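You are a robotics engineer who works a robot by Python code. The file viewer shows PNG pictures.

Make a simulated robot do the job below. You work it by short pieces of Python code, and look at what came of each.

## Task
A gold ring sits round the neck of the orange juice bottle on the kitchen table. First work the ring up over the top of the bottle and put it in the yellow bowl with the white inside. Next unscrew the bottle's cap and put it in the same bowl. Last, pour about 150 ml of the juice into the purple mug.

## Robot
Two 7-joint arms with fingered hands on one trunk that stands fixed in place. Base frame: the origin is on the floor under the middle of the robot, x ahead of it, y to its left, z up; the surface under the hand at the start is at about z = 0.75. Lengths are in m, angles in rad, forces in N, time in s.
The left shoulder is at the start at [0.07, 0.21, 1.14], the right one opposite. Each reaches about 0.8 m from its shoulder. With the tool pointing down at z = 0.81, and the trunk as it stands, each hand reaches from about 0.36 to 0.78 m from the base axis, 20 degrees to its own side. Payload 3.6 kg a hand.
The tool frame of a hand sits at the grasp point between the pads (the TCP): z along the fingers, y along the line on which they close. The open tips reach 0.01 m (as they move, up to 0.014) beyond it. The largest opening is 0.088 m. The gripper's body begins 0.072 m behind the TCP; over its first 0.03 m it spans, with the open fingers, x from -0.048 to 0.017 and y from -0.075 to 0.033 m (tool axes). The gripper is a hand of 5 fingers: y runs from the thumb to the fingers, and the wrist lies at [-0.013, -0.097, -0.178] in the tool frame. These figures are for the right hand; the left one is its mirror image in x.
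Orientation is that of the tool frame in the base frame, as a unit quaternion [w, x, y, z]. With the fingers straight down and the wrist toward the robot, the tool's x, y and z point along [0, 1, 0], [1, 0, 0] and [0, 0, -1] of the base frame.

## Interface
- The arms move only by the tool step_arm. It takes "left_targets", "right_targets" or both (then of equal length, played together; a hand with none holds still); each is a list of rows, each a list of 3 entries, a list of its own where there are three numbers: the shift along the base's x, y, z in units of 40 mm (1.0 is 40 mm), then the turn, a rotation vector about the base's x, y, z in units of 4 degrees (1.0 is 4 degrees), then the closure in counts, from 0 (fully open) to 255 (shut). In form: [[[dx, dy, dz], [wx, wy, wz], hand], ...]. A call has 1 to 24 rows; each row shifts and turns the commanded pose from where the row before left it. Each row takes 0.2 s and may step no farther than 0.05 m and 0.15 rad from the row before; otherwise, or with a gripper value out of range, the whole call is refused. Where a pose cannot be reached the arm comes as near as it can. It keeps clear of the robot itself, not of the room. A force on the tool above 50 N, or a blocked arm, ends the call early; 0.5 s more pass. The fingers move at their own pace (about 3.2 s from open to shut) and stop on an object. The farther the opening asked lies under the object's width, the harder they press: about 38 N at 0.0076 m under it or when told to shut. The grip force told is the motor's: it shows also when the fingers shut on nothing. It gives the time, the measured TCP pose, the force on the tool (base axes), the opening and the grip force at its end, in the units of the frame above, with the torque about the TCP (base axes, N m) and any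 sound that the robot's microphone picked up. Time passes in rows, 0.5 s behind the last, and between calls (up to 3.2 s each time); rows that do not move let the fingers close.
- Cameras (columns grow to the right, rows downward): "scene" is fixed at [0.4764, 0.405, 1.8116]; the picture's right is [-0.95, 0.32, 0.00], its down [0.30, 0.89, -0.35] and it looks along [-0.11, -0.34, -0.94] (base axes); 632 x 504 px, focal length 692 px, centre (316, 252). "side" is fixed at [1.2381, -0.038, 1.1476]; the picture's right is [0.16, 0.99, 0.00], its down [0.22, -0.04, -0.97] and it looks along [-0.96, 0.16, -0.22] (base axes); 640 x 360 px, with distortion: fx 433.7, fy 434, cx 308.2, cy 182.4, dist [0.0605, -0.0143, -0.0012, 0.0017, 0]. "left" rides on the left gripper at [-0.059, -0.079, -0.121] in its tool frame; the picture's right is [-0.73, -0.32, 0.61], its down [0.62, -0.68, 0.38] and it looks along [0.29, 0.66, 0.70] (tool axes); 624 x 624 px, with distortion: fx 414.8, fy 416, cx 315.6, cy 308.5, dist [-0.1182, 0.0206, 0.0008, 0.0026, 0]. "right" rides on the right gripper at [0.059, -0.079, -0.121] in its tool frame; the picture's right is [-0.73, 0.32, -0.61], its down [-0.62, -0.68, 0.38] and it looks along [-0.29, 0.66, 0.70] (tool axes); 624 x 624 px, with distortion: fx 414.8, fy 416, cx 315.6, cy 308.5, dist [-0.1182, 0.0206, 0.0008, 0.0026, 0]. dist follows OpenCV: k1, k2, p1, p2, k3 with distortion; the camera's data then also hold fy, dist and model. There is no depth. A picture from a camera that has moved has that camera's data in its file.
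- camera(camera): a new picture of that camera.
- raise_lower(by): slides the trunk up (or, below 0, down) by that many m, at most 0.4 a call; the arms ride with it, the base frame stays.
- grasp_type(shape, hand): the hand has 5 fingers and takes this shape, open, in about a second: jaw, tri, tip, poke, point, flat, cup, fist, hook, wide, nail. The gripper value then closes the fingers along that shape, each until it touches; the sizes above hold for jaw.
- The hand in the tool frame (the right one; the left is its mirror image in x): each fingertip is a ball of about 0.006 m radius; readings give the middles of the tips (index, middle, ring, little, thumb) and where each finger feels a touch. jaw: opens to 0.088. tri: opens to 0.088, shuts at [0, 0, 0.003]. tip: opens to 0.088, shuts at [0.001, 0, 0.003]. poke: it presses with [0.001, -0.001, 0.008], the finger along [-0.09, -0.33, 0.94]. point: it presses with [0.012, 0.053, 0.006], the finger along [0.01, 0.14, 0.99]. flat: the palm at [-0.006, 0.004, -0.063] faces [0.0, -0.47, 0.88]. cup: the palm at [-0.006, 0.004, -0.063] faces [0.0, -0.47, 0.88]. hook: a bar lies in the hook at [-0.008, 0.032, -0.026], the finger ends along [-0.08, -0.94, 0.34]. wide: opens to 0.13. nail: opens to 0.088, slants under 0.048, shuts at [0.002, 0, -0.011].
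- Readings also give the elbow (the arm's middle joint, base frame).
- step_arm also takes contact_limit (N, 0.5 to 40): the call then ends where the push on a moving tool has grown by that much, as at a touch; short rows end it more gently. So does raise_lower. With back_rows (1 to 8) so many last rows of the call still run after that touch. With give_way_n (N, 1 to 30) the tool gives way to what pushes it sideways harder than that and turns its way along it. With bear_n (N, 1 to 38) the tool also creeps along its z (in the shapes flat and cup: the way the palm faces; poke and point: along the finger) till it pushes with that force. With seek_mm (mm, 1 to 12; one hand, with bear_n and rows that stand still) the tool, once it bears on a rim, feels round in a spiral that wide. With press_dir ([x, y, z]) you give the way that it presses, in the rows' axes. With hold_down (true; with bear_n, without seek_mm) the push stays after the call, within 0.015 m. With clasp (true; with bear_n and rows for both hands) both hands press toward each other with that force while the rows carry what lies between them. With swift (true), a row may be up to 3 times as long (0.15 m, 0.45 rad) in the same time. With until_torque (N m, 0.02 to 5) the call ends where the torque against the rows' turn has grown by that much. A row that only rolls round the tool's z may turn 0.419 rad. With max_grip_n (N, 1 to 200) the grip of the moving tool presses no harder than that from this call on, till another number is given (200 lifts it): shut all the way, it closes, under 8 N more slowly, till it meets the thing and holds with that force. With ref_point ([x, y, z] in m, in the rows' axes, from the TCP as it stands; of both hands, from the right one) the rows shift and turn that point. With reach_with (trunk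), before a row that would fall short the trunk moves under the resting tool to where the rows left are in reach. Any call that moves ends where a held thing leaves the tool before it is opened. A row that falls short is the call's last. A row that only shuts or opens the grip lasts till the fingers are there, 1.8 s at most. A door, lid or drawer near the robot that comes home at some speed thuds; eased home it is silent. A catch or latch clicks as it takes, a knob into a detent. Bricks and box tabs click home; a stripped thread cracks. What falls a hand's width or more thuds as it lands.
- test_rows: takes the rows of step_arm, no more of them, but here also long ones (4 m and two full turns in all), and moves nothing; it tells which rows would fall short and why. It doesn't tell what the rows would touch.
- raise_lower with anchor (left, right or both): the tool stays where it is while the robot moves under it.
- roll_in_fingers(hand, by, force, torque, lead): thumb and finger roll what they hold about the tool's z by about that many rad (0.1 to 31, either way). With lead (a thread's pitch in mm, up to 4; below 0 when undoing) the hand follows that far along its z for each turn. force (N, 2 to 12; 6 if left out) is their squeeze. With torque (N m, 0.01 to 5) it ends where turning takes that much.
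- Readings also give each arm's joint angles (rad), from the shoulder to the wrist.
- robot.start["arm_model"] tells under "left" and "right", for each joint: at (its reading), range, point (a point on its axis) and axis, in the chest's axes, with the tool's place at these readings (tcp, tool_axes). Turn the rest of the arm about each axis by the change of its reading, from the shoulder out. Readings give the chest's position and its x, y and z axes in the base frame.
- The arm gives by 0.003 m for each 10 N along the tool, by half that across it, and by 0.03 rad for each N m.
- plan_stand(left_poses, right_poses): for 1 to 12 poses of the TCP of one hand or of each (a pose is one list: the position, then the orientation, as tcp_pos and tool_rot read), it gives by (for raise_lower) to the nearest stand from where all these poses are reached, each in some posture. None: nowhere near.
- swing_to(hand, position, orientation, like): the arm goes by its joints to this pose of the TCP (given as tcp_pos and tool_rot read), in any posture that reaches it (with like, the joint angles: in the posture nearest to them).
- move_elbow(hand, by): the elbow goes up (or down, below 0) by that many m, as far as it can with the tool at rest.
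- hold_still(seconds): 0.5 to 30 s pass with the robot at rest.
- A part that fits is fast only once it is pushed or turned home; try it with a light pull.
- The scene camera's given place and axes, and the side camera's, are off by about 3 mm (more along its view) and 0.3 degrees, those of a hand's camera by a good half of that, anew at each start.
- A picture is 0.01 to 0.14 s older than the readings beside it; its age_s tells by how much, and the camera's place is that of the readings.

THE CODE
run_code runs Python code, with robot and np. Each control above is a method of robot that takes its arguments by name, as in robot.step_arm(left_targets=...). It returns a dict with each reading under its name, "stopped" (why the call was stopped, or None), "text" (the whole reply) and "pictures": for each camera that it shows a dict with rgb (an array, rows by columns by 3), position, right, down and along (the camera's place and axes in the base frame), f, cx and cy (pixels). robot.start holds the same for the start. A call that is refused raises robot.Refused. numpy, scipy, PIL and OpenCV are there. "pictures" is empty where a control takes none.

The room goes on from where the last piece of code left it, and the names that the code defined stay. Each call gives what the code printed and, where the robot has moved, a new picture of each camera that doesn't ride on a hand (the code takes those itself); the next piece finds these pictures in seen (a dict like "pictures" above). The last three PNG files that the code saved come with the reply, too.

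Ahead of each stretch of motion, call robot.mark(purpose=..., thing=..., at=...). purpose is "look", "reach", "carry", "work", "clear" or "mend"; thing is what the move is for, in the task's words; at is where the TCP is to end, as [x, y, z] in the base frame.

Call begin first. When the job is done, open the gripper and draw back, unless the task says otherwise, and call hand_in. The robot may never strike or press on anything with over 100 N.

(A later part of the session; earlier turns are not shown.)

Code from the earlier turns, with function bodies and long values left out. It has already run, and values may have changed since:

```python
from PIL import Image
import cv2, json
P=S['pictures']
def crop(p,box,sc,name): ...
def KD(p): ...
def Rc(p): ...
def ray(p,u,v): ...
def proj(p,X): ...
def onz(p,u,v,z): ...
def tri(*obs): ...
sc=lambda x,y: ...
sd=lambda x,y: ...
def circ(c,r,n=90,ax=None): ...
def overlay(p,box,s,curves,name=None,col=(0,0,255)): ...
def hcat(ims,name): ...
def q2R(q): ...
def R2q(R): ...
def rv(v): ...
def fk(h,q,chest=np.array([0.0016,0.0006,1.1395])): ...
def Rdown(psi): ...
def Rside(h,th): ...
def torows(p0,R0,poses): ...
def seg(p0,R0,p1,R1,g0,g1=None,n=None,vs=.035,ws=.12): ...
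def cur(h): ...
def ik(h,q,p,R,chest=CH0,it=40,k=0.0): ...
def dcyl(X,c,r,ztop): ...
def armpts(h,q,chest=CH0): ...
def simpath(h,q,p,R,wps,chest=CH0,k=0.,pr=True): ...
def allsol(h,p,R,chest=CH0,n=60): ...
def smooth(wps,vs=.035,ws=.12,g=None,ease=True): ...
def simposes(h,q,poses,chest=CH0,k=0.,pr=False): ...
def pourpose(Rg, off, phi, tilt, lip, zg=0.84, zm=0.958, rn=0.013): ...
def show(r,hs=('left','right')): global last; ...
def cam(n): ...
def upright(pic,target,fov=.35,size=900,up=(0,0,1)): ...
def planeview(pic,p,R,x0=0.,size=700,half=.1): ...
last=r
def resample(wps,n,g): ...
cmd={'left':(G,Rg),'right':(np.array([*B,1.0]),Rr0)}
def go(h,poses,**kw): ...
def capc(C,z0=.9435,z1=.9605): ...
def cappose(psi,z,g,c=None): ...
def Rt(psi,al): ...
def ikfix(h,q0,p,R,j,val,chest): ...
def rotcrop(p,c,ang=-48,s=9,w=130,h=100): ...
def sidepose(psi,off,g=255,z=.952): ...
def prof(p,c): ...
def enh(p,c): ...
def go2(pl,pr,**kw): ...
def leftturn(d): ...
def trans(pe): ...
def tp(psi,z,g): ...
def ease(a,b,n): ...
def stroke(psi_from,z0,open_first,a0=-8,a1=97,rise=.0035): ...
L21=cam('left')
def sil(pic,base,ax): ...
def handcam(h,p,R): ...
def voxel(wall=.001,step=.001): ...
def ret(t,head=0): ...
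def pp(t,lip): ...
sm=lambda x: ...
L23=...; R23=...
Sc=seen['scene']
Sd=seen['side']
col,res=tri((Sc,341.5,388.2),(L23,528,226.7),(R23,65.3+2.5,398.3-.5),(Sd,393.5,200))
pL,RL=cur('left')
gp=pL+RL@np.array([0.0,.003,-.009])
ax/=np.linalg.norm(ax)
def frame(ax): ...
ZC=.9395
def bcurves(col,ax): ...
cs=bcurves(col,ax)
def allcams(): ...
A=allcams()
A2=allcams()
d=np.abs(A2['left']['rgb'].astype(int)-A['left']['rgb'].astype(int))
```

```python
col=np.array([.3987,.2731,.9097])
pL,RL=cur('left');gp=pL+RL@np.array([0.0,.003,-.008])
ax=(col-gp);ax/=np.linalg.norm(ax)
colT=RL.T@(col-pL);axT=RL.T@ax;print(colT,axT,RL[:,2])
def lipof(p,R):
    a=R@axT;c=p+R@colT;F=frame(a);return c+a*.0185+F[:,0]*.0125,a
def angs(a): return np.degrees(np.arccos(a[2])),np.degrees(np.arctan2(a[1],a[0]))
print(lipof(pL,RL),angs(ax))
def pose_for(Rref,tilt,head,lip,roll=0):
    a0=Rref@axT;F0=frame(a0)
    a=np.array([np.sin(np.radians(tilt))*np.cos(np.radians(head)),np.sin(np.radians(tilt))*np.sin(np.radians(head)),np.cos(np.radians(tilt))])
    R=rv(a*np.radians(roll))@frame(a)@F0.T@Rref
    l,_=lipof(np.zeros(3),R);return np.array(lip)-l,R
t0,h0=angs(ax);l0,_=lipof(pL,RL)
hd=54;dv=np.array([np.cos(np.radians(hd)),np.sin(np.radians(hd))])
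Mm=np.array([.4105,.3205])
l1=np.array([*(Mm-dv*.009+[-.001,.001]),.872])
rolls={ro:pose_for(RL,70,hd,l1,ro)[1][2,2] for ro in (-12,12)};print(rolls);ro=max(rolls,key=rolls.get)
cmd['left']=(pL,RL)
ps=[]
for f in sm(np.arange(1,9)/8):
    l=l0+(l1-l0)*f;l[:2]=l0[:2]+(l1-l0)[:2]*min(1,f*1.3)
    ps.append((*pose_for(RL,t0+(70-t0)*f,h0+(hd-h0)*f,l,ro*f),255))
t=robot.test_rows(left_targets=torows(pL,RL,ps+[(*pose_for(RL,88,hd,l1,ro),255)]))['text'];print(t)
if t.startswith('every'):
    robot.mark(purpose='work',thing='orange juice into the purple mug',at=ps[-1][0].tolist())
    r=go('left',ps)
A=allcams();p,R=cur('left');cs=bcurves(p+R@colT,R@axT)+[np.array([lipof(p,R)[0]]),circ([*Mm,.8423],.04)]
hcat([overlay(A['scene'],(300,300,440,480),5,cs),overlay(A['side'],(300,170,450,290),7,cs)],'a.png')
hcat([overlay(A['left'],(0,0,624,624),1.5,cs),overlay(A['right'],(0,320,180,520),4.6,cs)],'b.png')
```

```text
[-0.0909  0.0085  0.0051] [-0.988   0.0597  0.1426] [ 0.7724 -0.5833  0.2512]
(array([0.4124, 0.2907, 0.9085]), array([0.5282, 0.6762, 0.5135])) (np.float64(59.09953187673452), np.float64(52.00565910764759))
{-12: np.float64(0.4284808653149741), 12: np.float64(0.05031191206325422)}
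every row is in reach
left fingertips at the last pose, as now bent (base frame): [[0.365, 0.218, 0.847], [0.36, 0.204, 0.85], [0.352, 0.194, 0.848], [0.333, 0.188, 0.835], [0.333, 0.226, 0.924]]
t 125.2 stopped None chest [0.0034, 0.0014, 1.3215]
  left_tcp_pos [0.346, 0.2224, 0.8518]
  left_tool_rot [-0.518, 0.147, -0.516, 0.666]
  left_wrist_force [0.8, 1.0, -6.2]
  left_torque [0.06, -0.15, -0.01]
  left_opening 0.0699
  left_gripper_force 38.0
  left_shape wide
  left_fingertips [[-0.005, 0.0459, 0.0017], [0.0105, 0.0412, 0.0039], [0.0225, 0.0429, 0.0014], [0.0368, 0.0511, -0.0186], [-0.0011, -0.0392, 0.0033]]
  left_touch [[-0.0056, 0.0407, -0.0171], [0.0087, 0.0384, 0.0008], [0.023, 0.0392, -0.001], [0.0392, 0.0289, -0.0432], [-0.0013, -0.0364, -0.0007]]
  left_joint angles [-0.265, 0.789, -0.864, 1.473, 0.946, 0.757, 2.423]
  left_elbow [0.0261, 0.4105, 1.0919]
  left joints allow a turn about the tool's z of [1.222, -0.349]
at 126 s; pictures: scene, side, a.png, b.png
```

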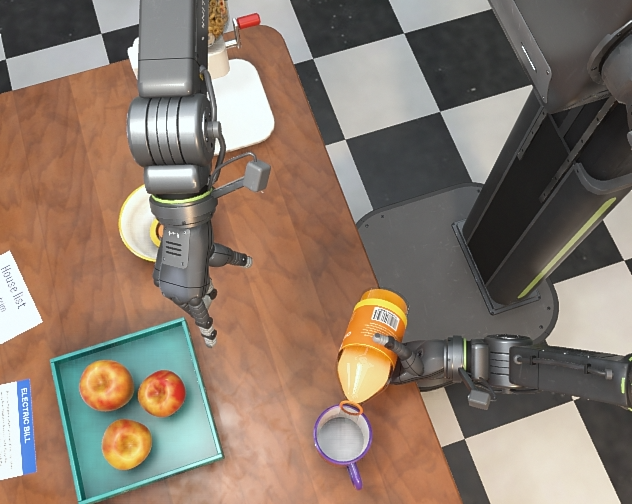

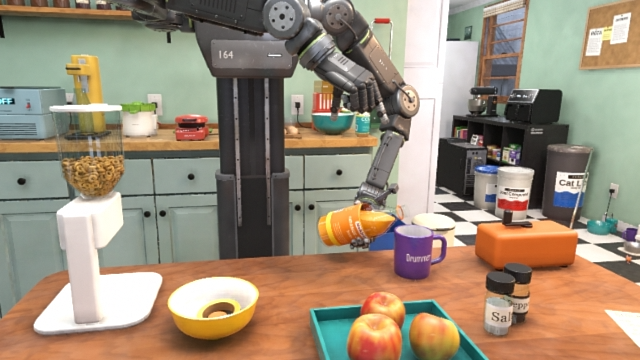

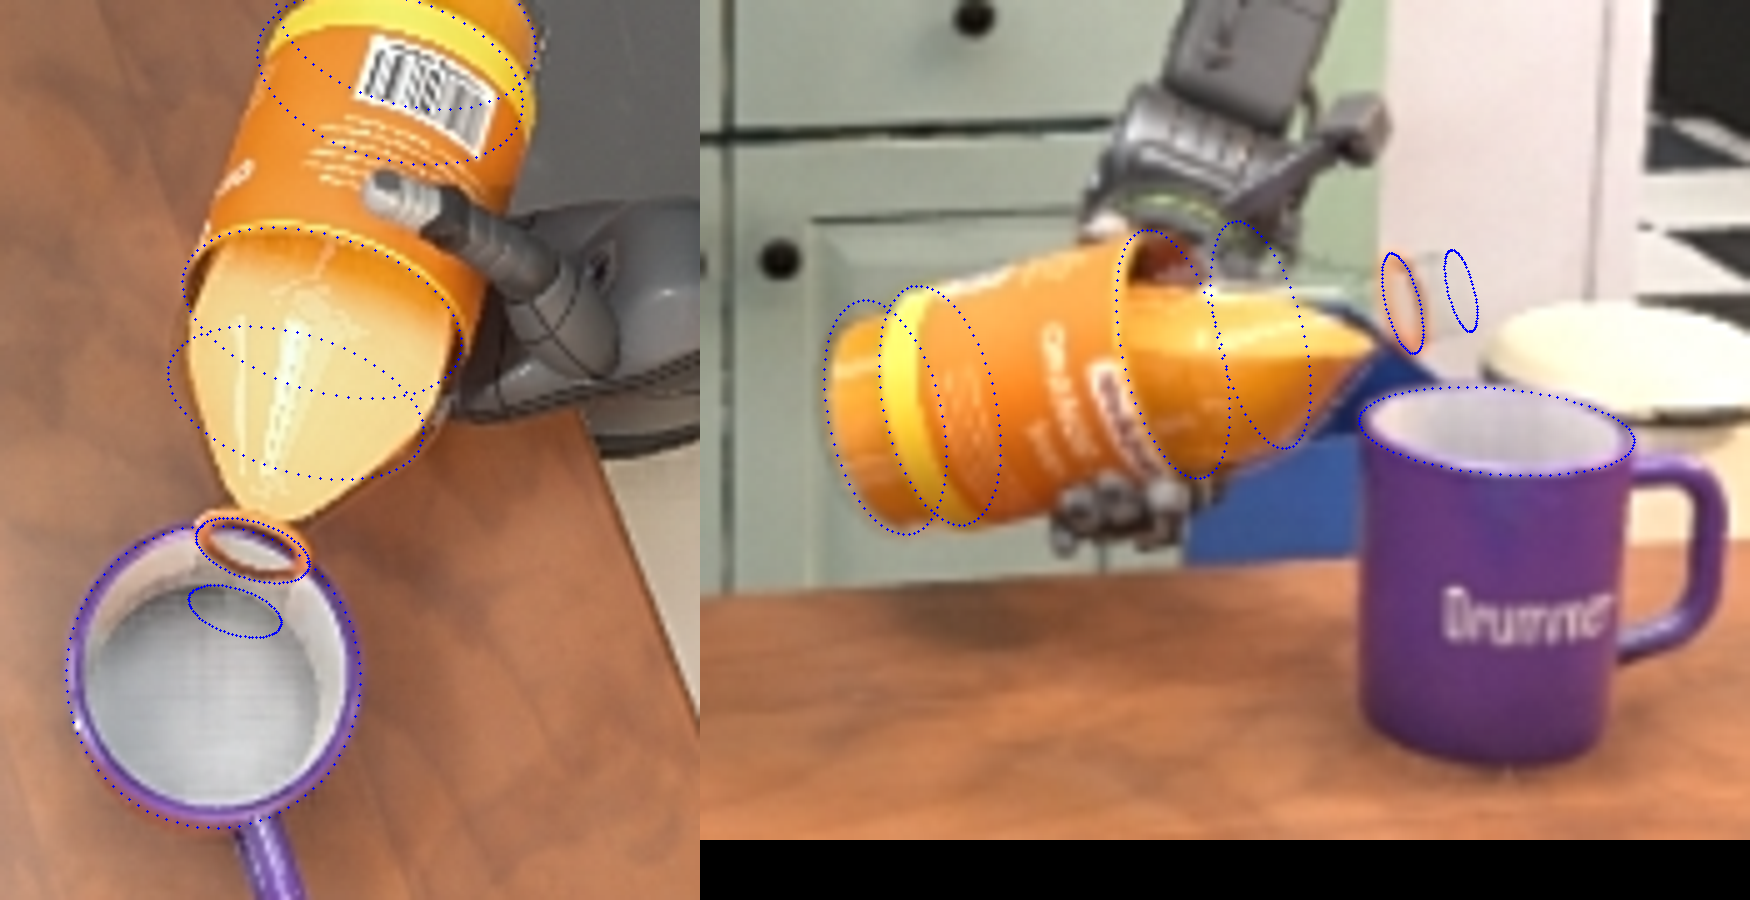

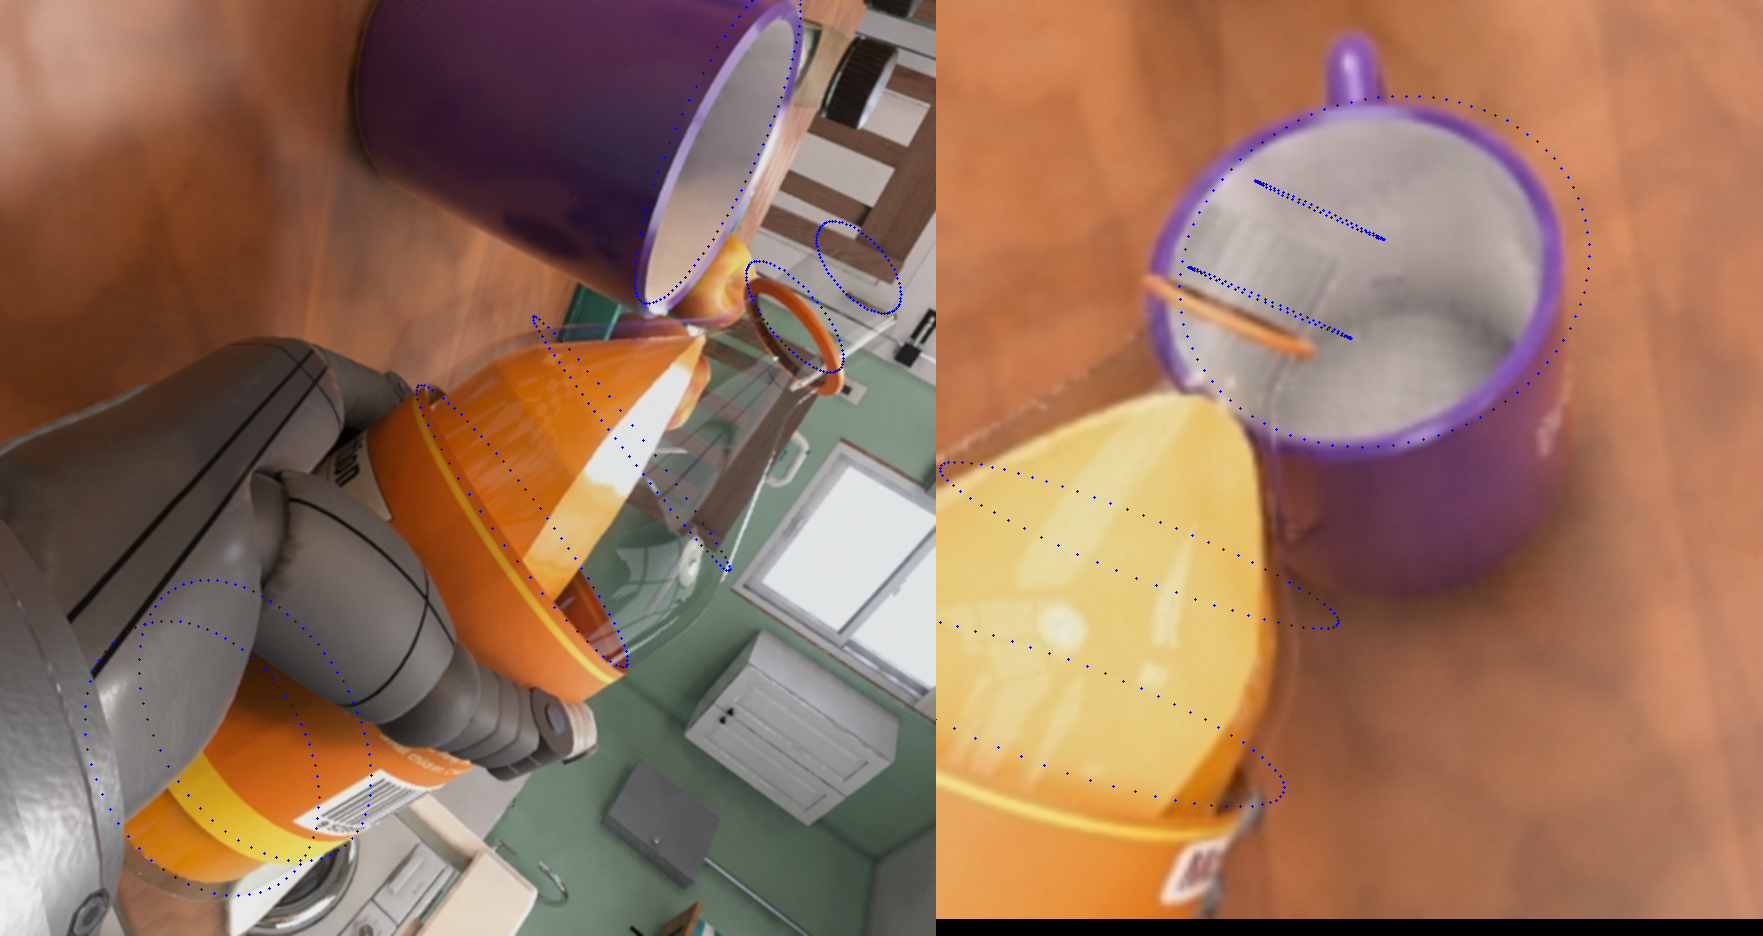

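```python
A0=A
col,res=tri((A['scene'],350.1,408.5),(A['side'],399.9,212.8),(A['left'],529.5,223.5));print(col,res)
pL,RL=cur('left');gp=pL+RL@np.array([0.0,.003,-.009]);ax=(col-gp);ax/=np.linalg.norm(ax)
colT=RL.T@(col-pL);axT=RL.T@ax;t0,h0=angs(ax);l0,_=lipof(pL,RL);print(colT,t0,h0,l0)
RLref=RL;hd=h0
l1=np.array([*(Mm-dv*.007),.868])
cmd['left']=(pL,RL)
ps=[]
for f in (.15,.35,.55,.72,.85,.94,1):
    ps.append((*pose_for(RLref,t0+(78-t0)*f,hd,l0+(l1-l0)*min(1,f*1.5)),255))
r=go('left',ps)
A=allcams();p,R=cur('left');cs=bcurves(p+R@colT,R@axT)[-2:]
def fixR(pic):
    d=dict(pic);d['cx']=pic['cx']-5.9;d['cy']=pic['cy']+1.7;return d
mc=[circ([*Mm,.8423],.0393),circ([*Mm,.8423],.0355),circ([*Mm,.757],.0345)]
hcat([overlay(A['scene'],(300,340,420,480),6,cs),overlay(A['side'],(300,170,450,290),7,cs)],'a.png')
hcat([overlay(A['left'],(0,0,624,624),1.5,cs),overlay(A['right'],(0,320,180,520),4.6,[])],'b.png')
hcat([overlay(P['scene'],(308,398,378,468),11,mc),overlay(fixR(A0['right']),(40,330,150,440),7,mc)],'c.png')
```

```text
[0.3925 0.2951 0.8791] [np.float64(0.0006045581135849821), np.float64(0.001836500632527809), np.float64(0.0019477345161636255)]
[-0.09    0.0071  0.0067] 68.3944669169663 52.74523678636363 [0.4057 0.3124 0.8743]
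t 130.6 stopped None chest [0.0034, 0.0015, 1.3215]
  left_tcp_pos [0.3439, 0.2222, 0.8643]
  left_tool_rot [-0.481, 0.217, -0.494, 0.691]
  left_wrist_force [0.0, -0.7, -6.1]
  left_torque [0.11, -0.12, 0.0]
  left_opening 0.0689
  left_gripper_force 37.8
  left_shape wide
  left_fingertips [[-0.0051, 0.0461, 0.002], [0.0087, 0.0404, 0.0047], [0.0233, 0.0431, -0.0004], [0.0364, 0.0492, -0.0167], [-0.0005, -0.0405, 0.0021]]
  left_touch [[-0.0055, 0.0415, -0.0165], [0.0087, 0.0388, 0.0005], [0.0233, 0.0394, -0.0024], [0.0387, 0.03, -0.0432], [0.0004, -0.0377, -0.0014]]
  left_joint angles [-0.288, 0.852, -0.864, 1.581, 1.016, 0.696, 2.524]
  left_elbow [0.0258, 0.426, 1.106]
  left joints allow a turn about the tool's z of [1.396, -0.349]
at 131 s; pictures: scene, side, a.png, b.png, c.png
```

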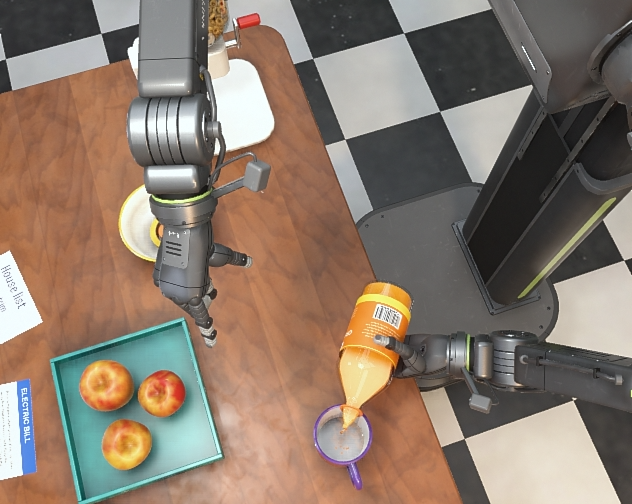

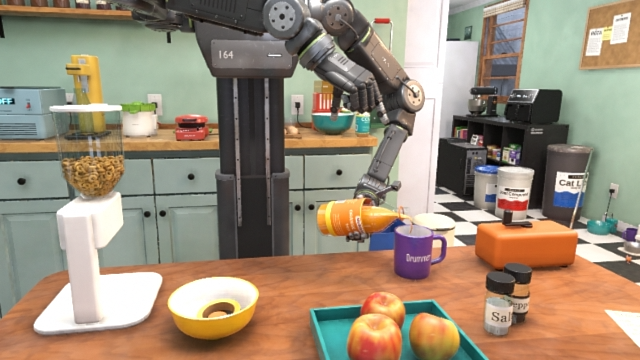

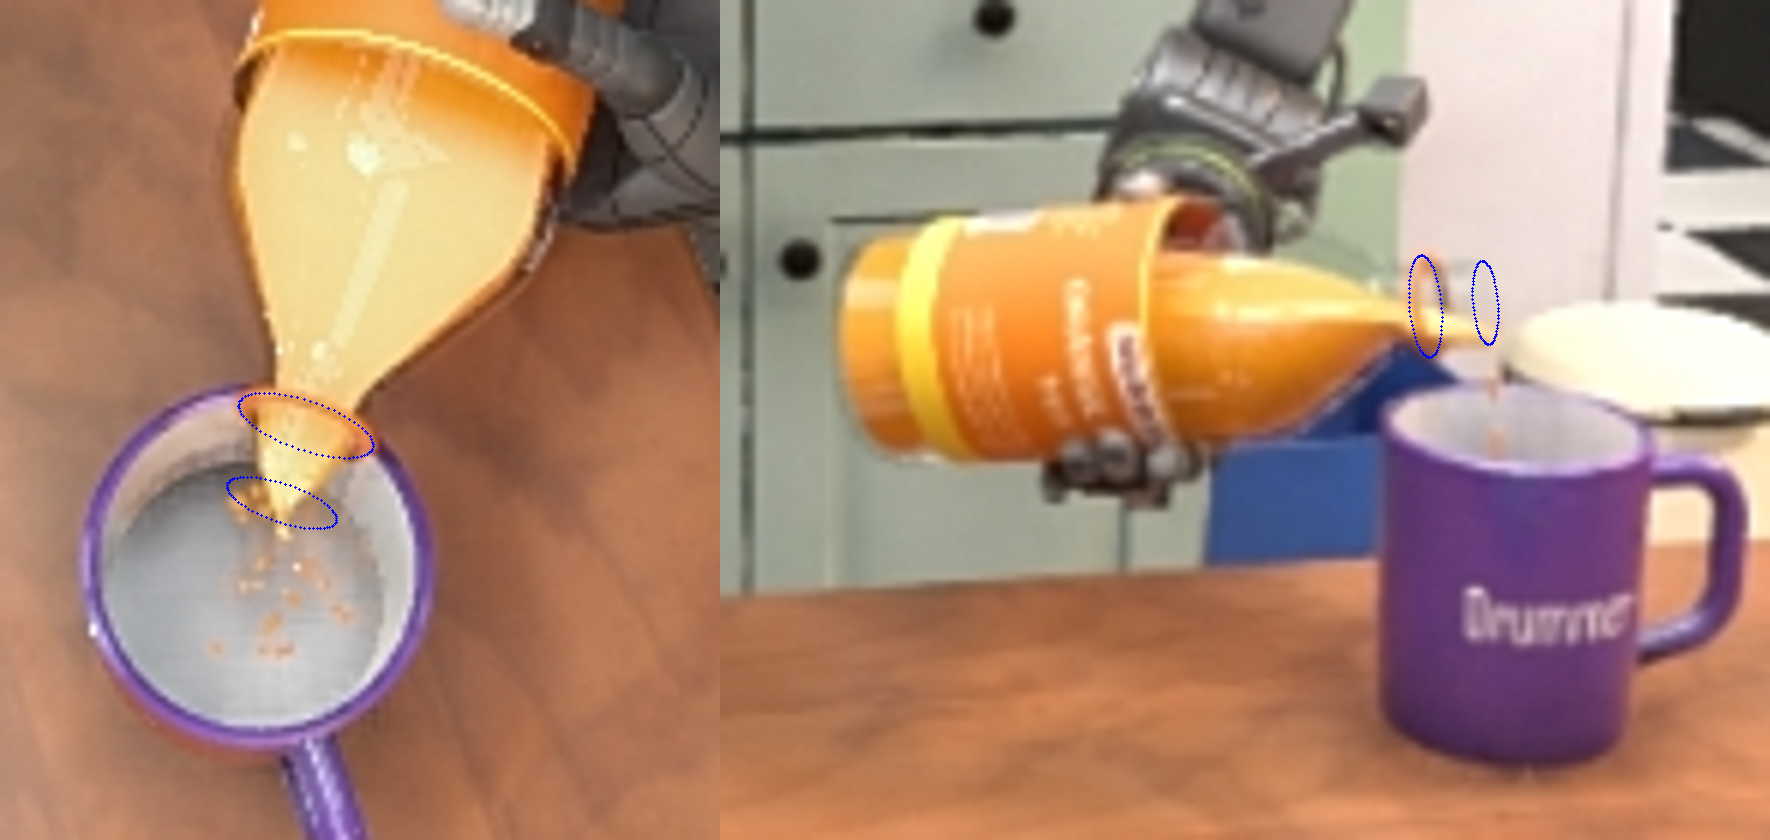

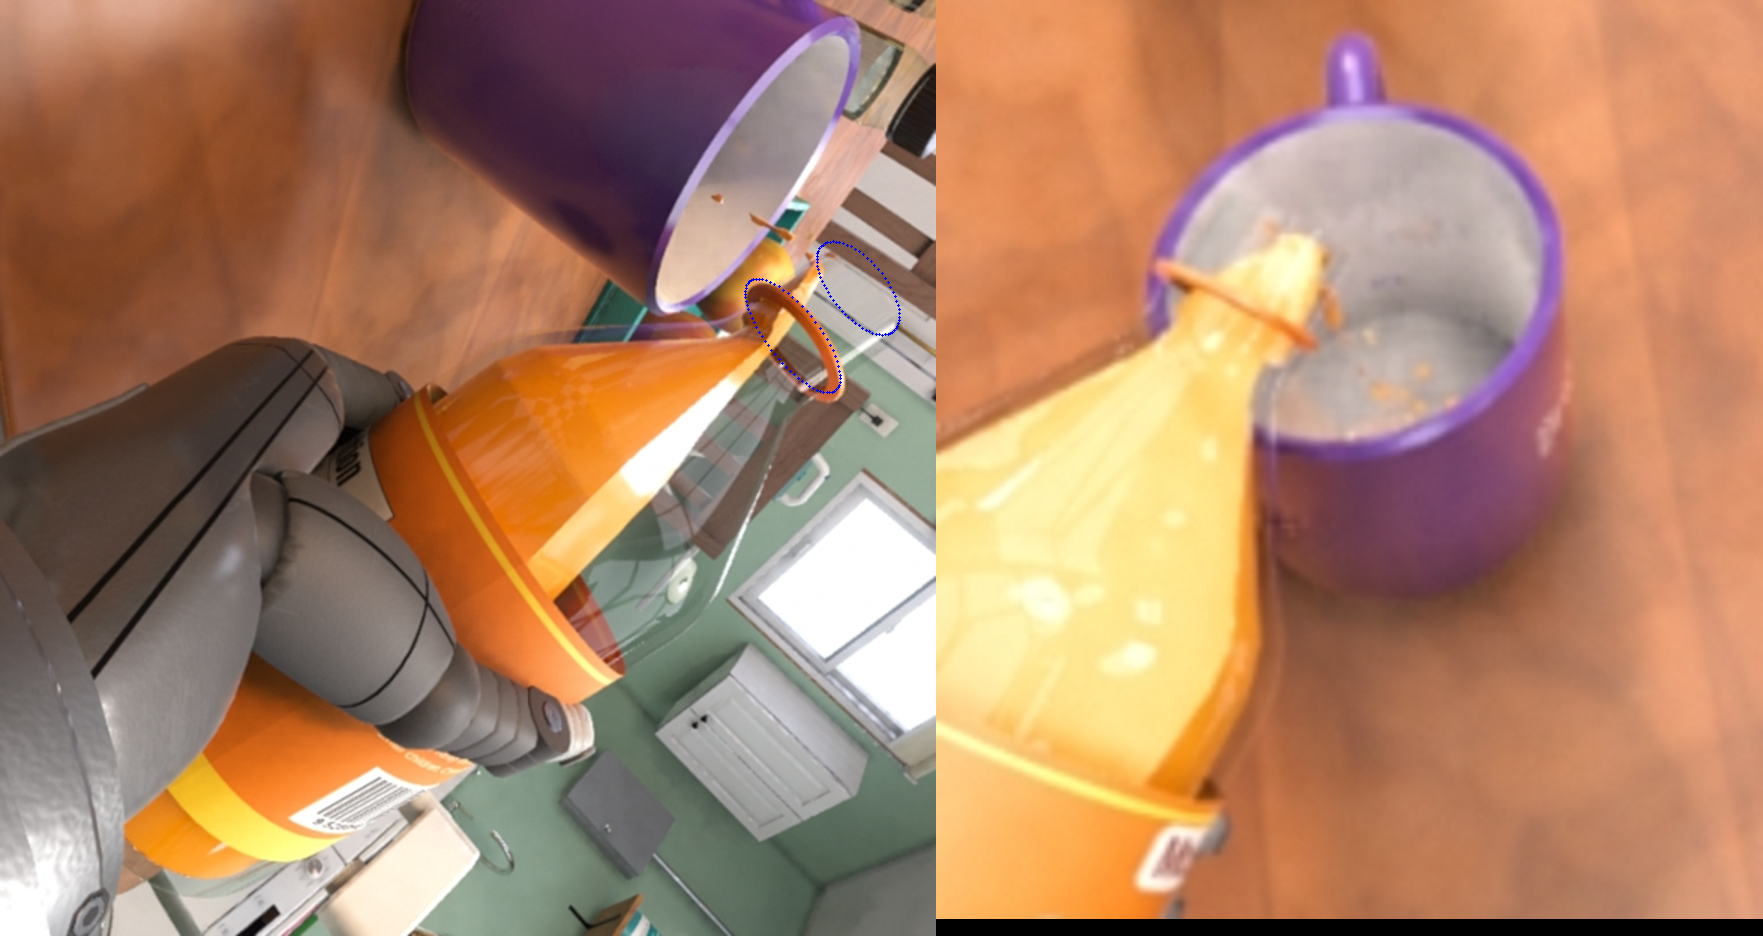

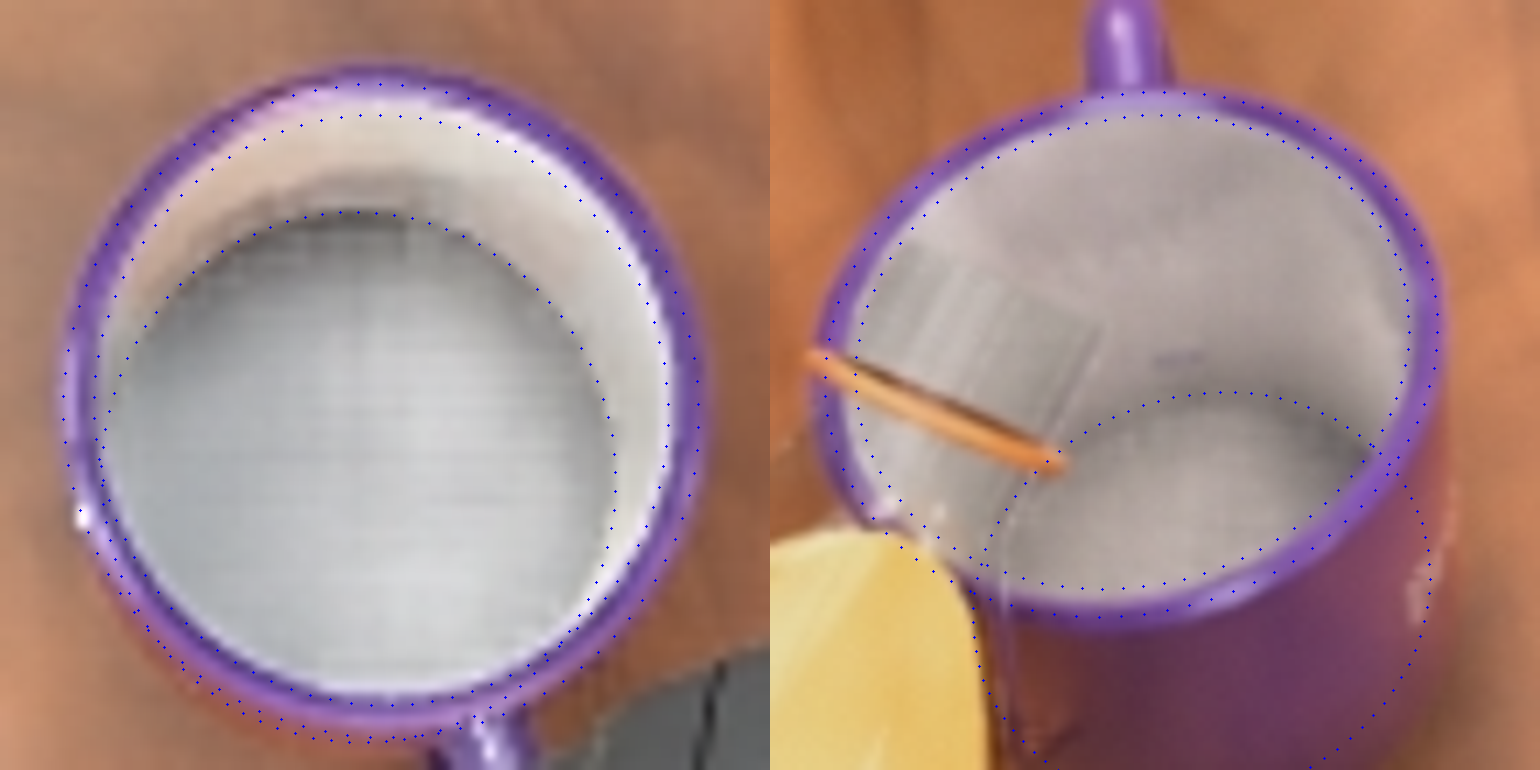

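```python
def fixR(pic):
    d=dict(pic);d['cx']=pic['cx']-5.9;d['cy']=pic['cy']+2.5;return d
ZF=.756
def rin(z): return .035+(z-ZF)/(.8423-ZF)*.001
def vol(z): return np.pi*rin((z+ZF)/2)**2*(z-ZF)*1e6
def level(pic,azs=range(25,96,10)):
    pic=fixR(pic);im=pic['rgb'].astype(np.float32);sat=(im[...,0]-im[...,2])/(im[...,0]+1)
    zs=np.arange(.745,.832,.0005);out=[]
    for a in np.radians(list(azs)):
        uv=proj(pic,np.c_[Mm[0]+rin(zs)*np.cos(a),Mm[1]+rin(zs)*np.sin(a),zs]).astype(np.float32)
        s=cv2.remap(sat,uv[None,:,0],uv[None,:,1],cv2.INTER_LINEAR)[0]
        lo=np.median(s[:10]);hi=np.median(s[-25:])
        if lo-hi<.12: out.append(ZF);continue
        g=np.convolve(-np.gradient(s),np.ones(7)/7,'same');i=np.argmax(g[6:-7])+6
        w=np.maximum(g[i-6:i+7],0);out.append((w*zs[i-6:i+7]).sum()/w.sum())
    return float(np.median(out)),np.array(out)
def tiltpose(t): return (*pose_for(RLref,t,hd,l1),255)
Rp0=cam('right');z,o=level(Rp0);print(z,vol(z),o)
log=[]
def quiet(poses):
    global last
    r=robot.step_arm(left_targets=torows(*cmd['left'],poses));cmd['left']=(np.array(poses[-1][0]),poses[-1][1]);last=r
    pic=cam('right');z,o=level(pic);log.append((r['time'],vol(z),pic))
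    print(r['time'],r['stopped'],'z %.4f V %.0f'%(z,vol(z)),o.round(3),r.get('left_mean force',r['left_wrist_force']),r['left_opening'])
    return vol(z)
v=quiet([tiltpose(t) for t in (79,80,80.8,81.5)])
for i in range(3):
    if v>55:break
    v=quiet([tiltpose(81.5)]*3)
A=allcams();z,_=level(A['right']);p,R=cur('left');cs=bcurves(p+R@colT,R@axT)[-2:]
hcat([overlay(A['scene'],(300,340,420,480),6,cs),overlay(A['side'],(300,170,450,290),7,cs)],'a.png')
hcat([overlay(A['left'],(0,0,624,624),1.2,cs),overlay(fixR(A['right']),(40,330,150,440),7,[circ([*Mm,z],rin(z)),circ([*Mm,.8423],.036)])],'b.png')
```

```text
0.7603935280320386 16.932880564123813 [0.756  0.756  0.7629 0.7603 0.7629 0.762  0.7605 0.7581]
135.4 None z 0.7563 V 1 [0.756 0.756 0.755 0.764 0.761 0.762 0.757 0.754] [-0.5, -0.9, -5.7] 0.0689
136.3 None z 0.7591 V 12 [0.756 0.756 0.759 0.767 0.76  0.762 0.761 0.749] [0.18, 0.01, -6.2] 0.0688
137.1 None z 0.7560 V 0 [0.756 0.756 0.77  0.752 0.748 0.774 0.754 0.784] [0.1, 0.14, -5.94] 0.0687
137.9 None z 0.7560 V 0 [0.756 0.756 0.758 0.755 0.755 0.756 0.759 0.778] [0.1, 0.17, -5.71] 0.0691
at 138 s; pictures: scene, side, a.png, b.png
```

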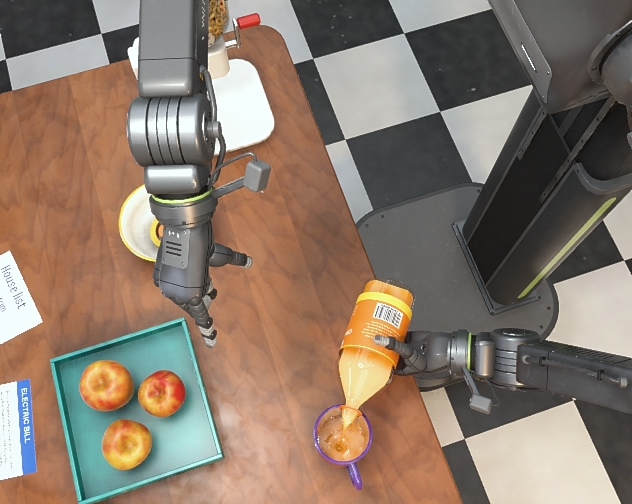

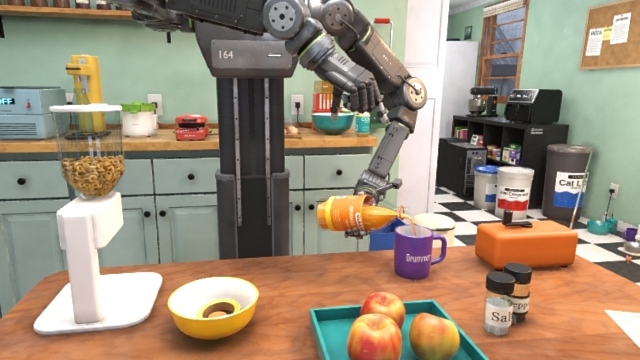

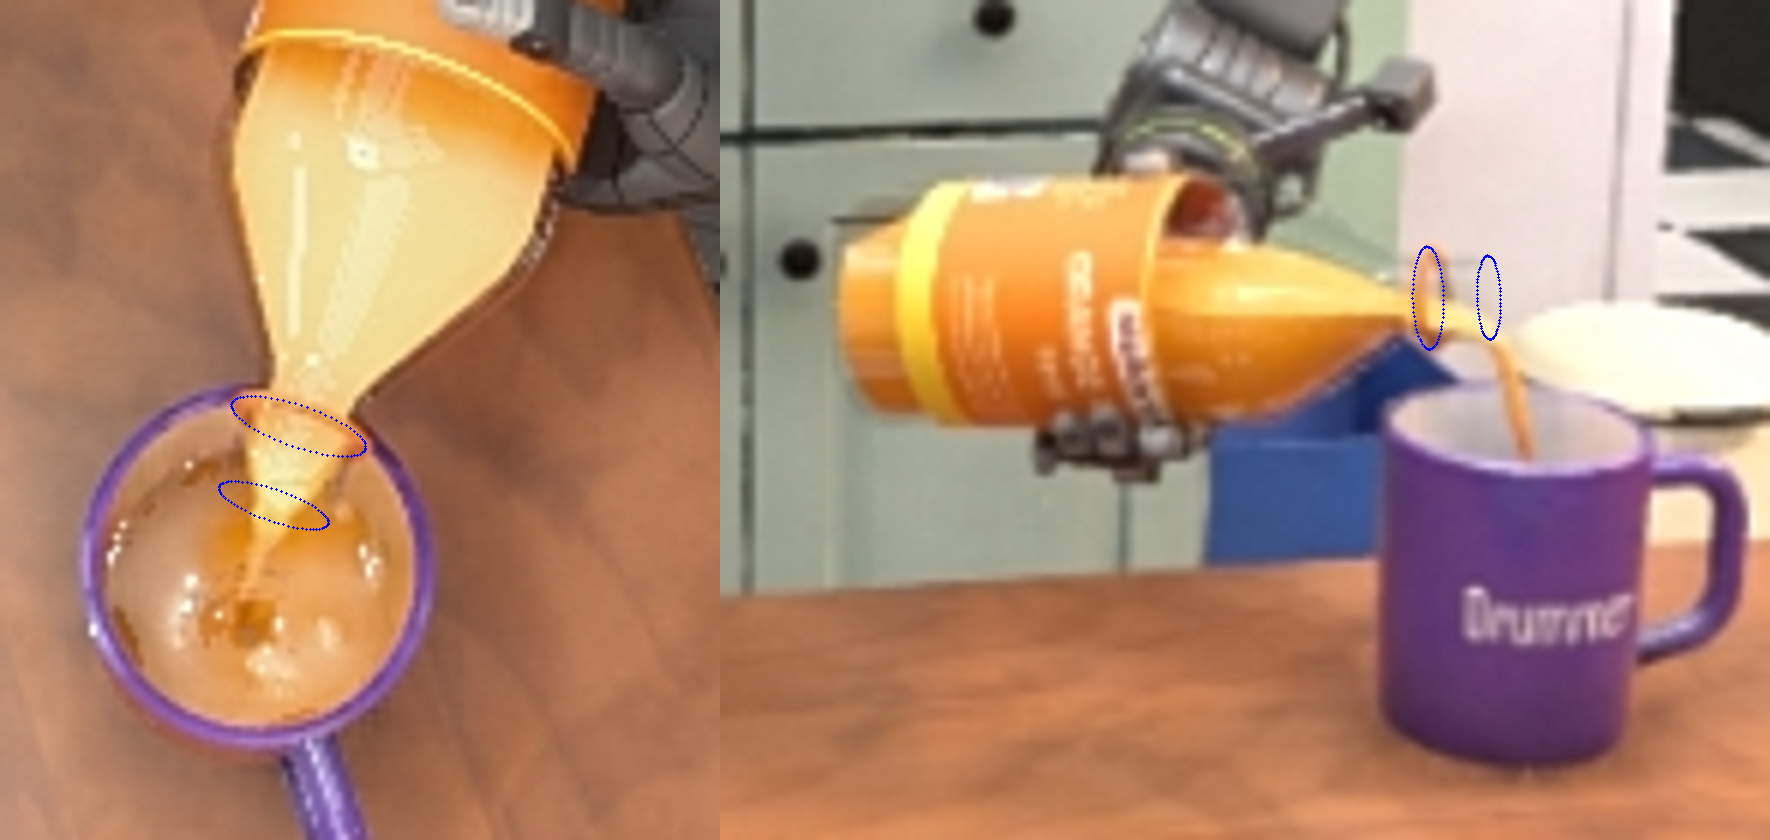

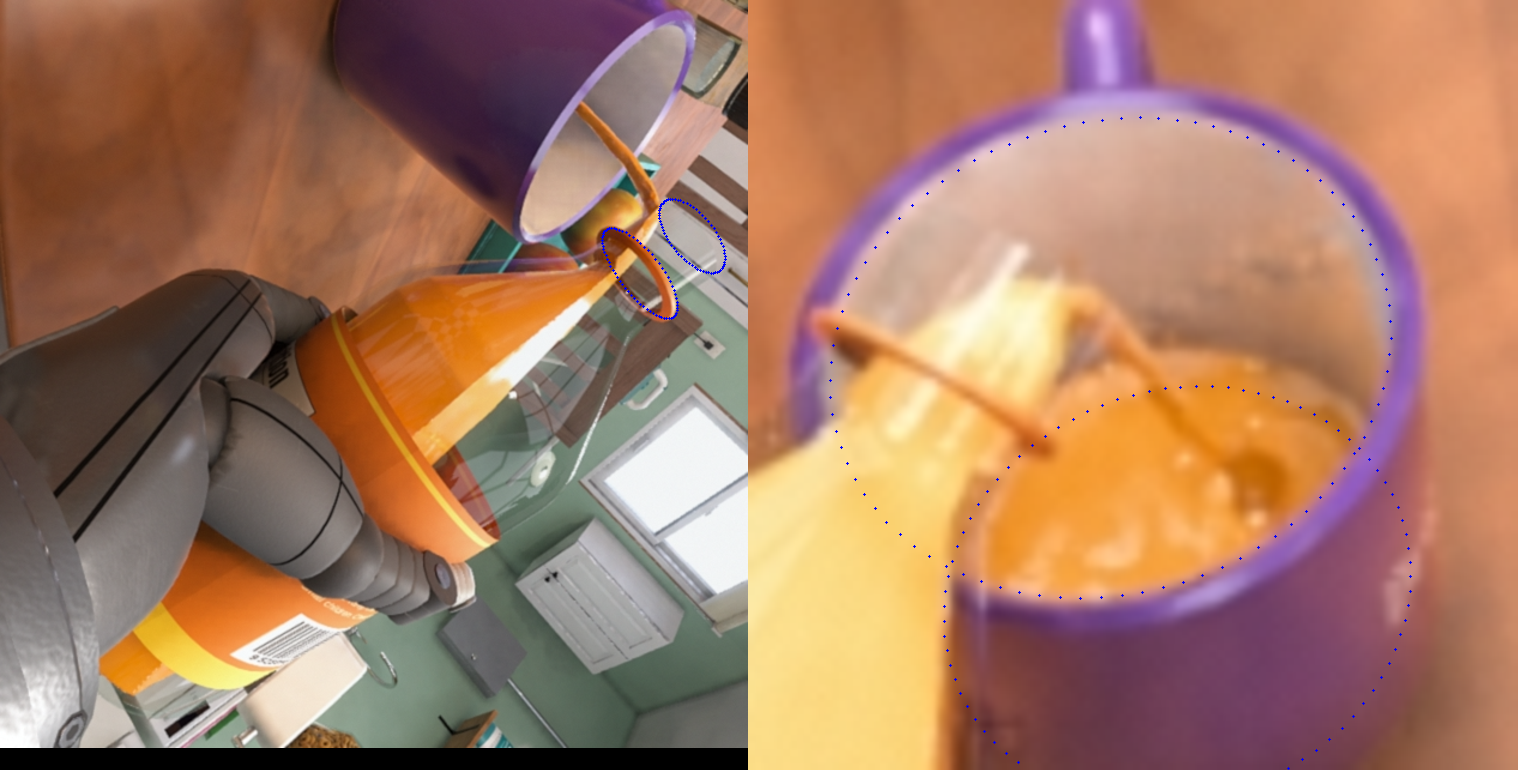

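```python
def level(pic,azs=range(50,91,8)):
    pic=fixR(pic);im=pic['rgb'].astype(np.float32);ch=im[...,0]-.35*im[...,2]
    zs=np.arange(.756,.825,.0005);out=[]
    for a0 in azs:
        s=0
        for a in np.radians([a0-2,a0,a0+2]):
            uv=proj(pic,np.c_[Mm[0]+rin(zs)*np.cos(a),Mm[1]+rin(zs)*np.sin(a),zs]).astype(np.float32)
            s=s+cv2.remap(ch,uv[None,:,0],uv[None,:,1],cv2.INTER_LINEAR)[0]
        g=np.convolve(-np.gradient(s),np.ones(7)/7,'same');i=np.argmax(g[6:-7])+6
        w=np.maximum(g[i-6:i+7],0);out.append((w*zs[i-6:i+7]).sum()/w.sum())
    return float(np.median(out)),np.array(out)
hist=[(t,vol(level(p)[0])) for t,_,p in log];print(hist)
v=vol(level(cam('right'))[0]);print('now',v)
good=40<hist[-1][1]<75 and hist[-1][1]<v<135
if good:
    v=quiet([tiltpose(t) for t in (82,82.4)])
    vp,tp_=v,last['time']
    for i in range(14):
        if v>141:break
        v=quiet([tiltpose(82.4)]*(3 if v<125 else 1))
v=quiet([tiltpose(t) for t in (79.5,76,73.5)]+[(*pose_for(RLref,72,hd,l1+[0,0,.003]),255)])
A=allcams();z,o=level(A['right']);print(z,vol(z));p,R=cur('left');cs=bcurves(p+R@colT,R@axT)[-2:]
hcat([overlay(A['scene'],(300,340,420,480),6,cs),overlay(A['side'],(300,170,450,290),7,cs)],'a.png')
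hcat([overlay(A['left'],(0,0,624,624),1.2,cs),overlay(fixR(A['right']),(40,330,150,440),7,[circ([*Mm,z],rin(z)),circ([*Mm,.8423],.036)])],'b.png')
```

```text
[(135.4, 16.338164255234325), (136.3, 44.91040571692107), (137.1, 65.16203459324328), (137.9, 63.876656544350496)]
now 90.18351337860919
142.4 None z 0.7810 V 97 [0.782 0.781 0.781 0.78  0.78  0.78 ] [-0.6, 0.0, -5.6] 0.0686
143.2 None z 0.7839 V 108 [0.784 0.785 0.784 0.784 0.784 0.783] [-0.24, 0.04, -5.83] 0.0687
144.0 None z 0.7847 V 111 [0.785 0.785 0.784 0.784 0.785 0.785] [0.36, 0.21, -5.41] 0.0686
144.8 None z 0.7852 V 113 [0.785 0.786 0.785 0.785 0.785 0.785] [0.31, -0.05, -5.71] 0.0687
145.6 None z 0.7877 V 123 [0.788 0.788 0.788 0.787 0.788 0.788] [-0.15, -0.29, -5.45] 0.0688
146.4 None z 0.7877 V 123 [0.788 0.788 0.788 0.787 0.788 0.788] [-0.05, 0.17, -5.27] 0.0689
147.2 None z 0.7891 V 129 [0.789 0.789 0.789 0.789 0.789 0.789] [-0.25, 0.08, -5.5] 0.0687
147.6 None z 0.7887 V 127 [0.789 0.789 0.789 0.788 0.789 0.788] [0.37, -0.2, -4.75] 0.0688
148.0 None z 0.7885 V 126 [0.788 0.788 0.788 0.789 0.789 0.789] [0.06, -0.48, -5.26] 0.0687
148.4 None z 0.7893 V 129 [0.79  0.789 0.789 0.789 0.789 0.789] [0.66, 0.16, -4.94] 0.0686
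148.9 None z 0.7895 V 130 [0.789 0.79  0.79  0.789 0.789 0.79 ] [0.01, -0.3, -5.03] 0.0686
149.3 None z 0.7902 V 133 [0.79 0.79 0.79 0.79 0.79 0.79] [-0.65, -0.19, -5.14] 0.069
149.7 None z 0.7905 V 134 [0.79  0.791 0.79  0.79  0.79  0.791] [-0.72, -0.34, -5.35] 0.0686
150.1 None z 0.7910 V 136 [0.792 0.792 0.792 0.79  0.79  0.79 ] [-0.04, 0.31, -5.37] 0.0686
150.5 None z 0.7902 V 133 [0.79  0.79  0.791 0.79  0.79  0.79 ] [0.22, -0.57, -4.88] 0.069
151.9 None z 0.7896 V 131 [0.789 0.787 0.79  0.79  0.79  0.789] [0.2, 0.4, -5.4] 0.0686
0.7896455702150289 130.9296691564731
at 152 s; pictures: scene, side, a.png, b.png
```

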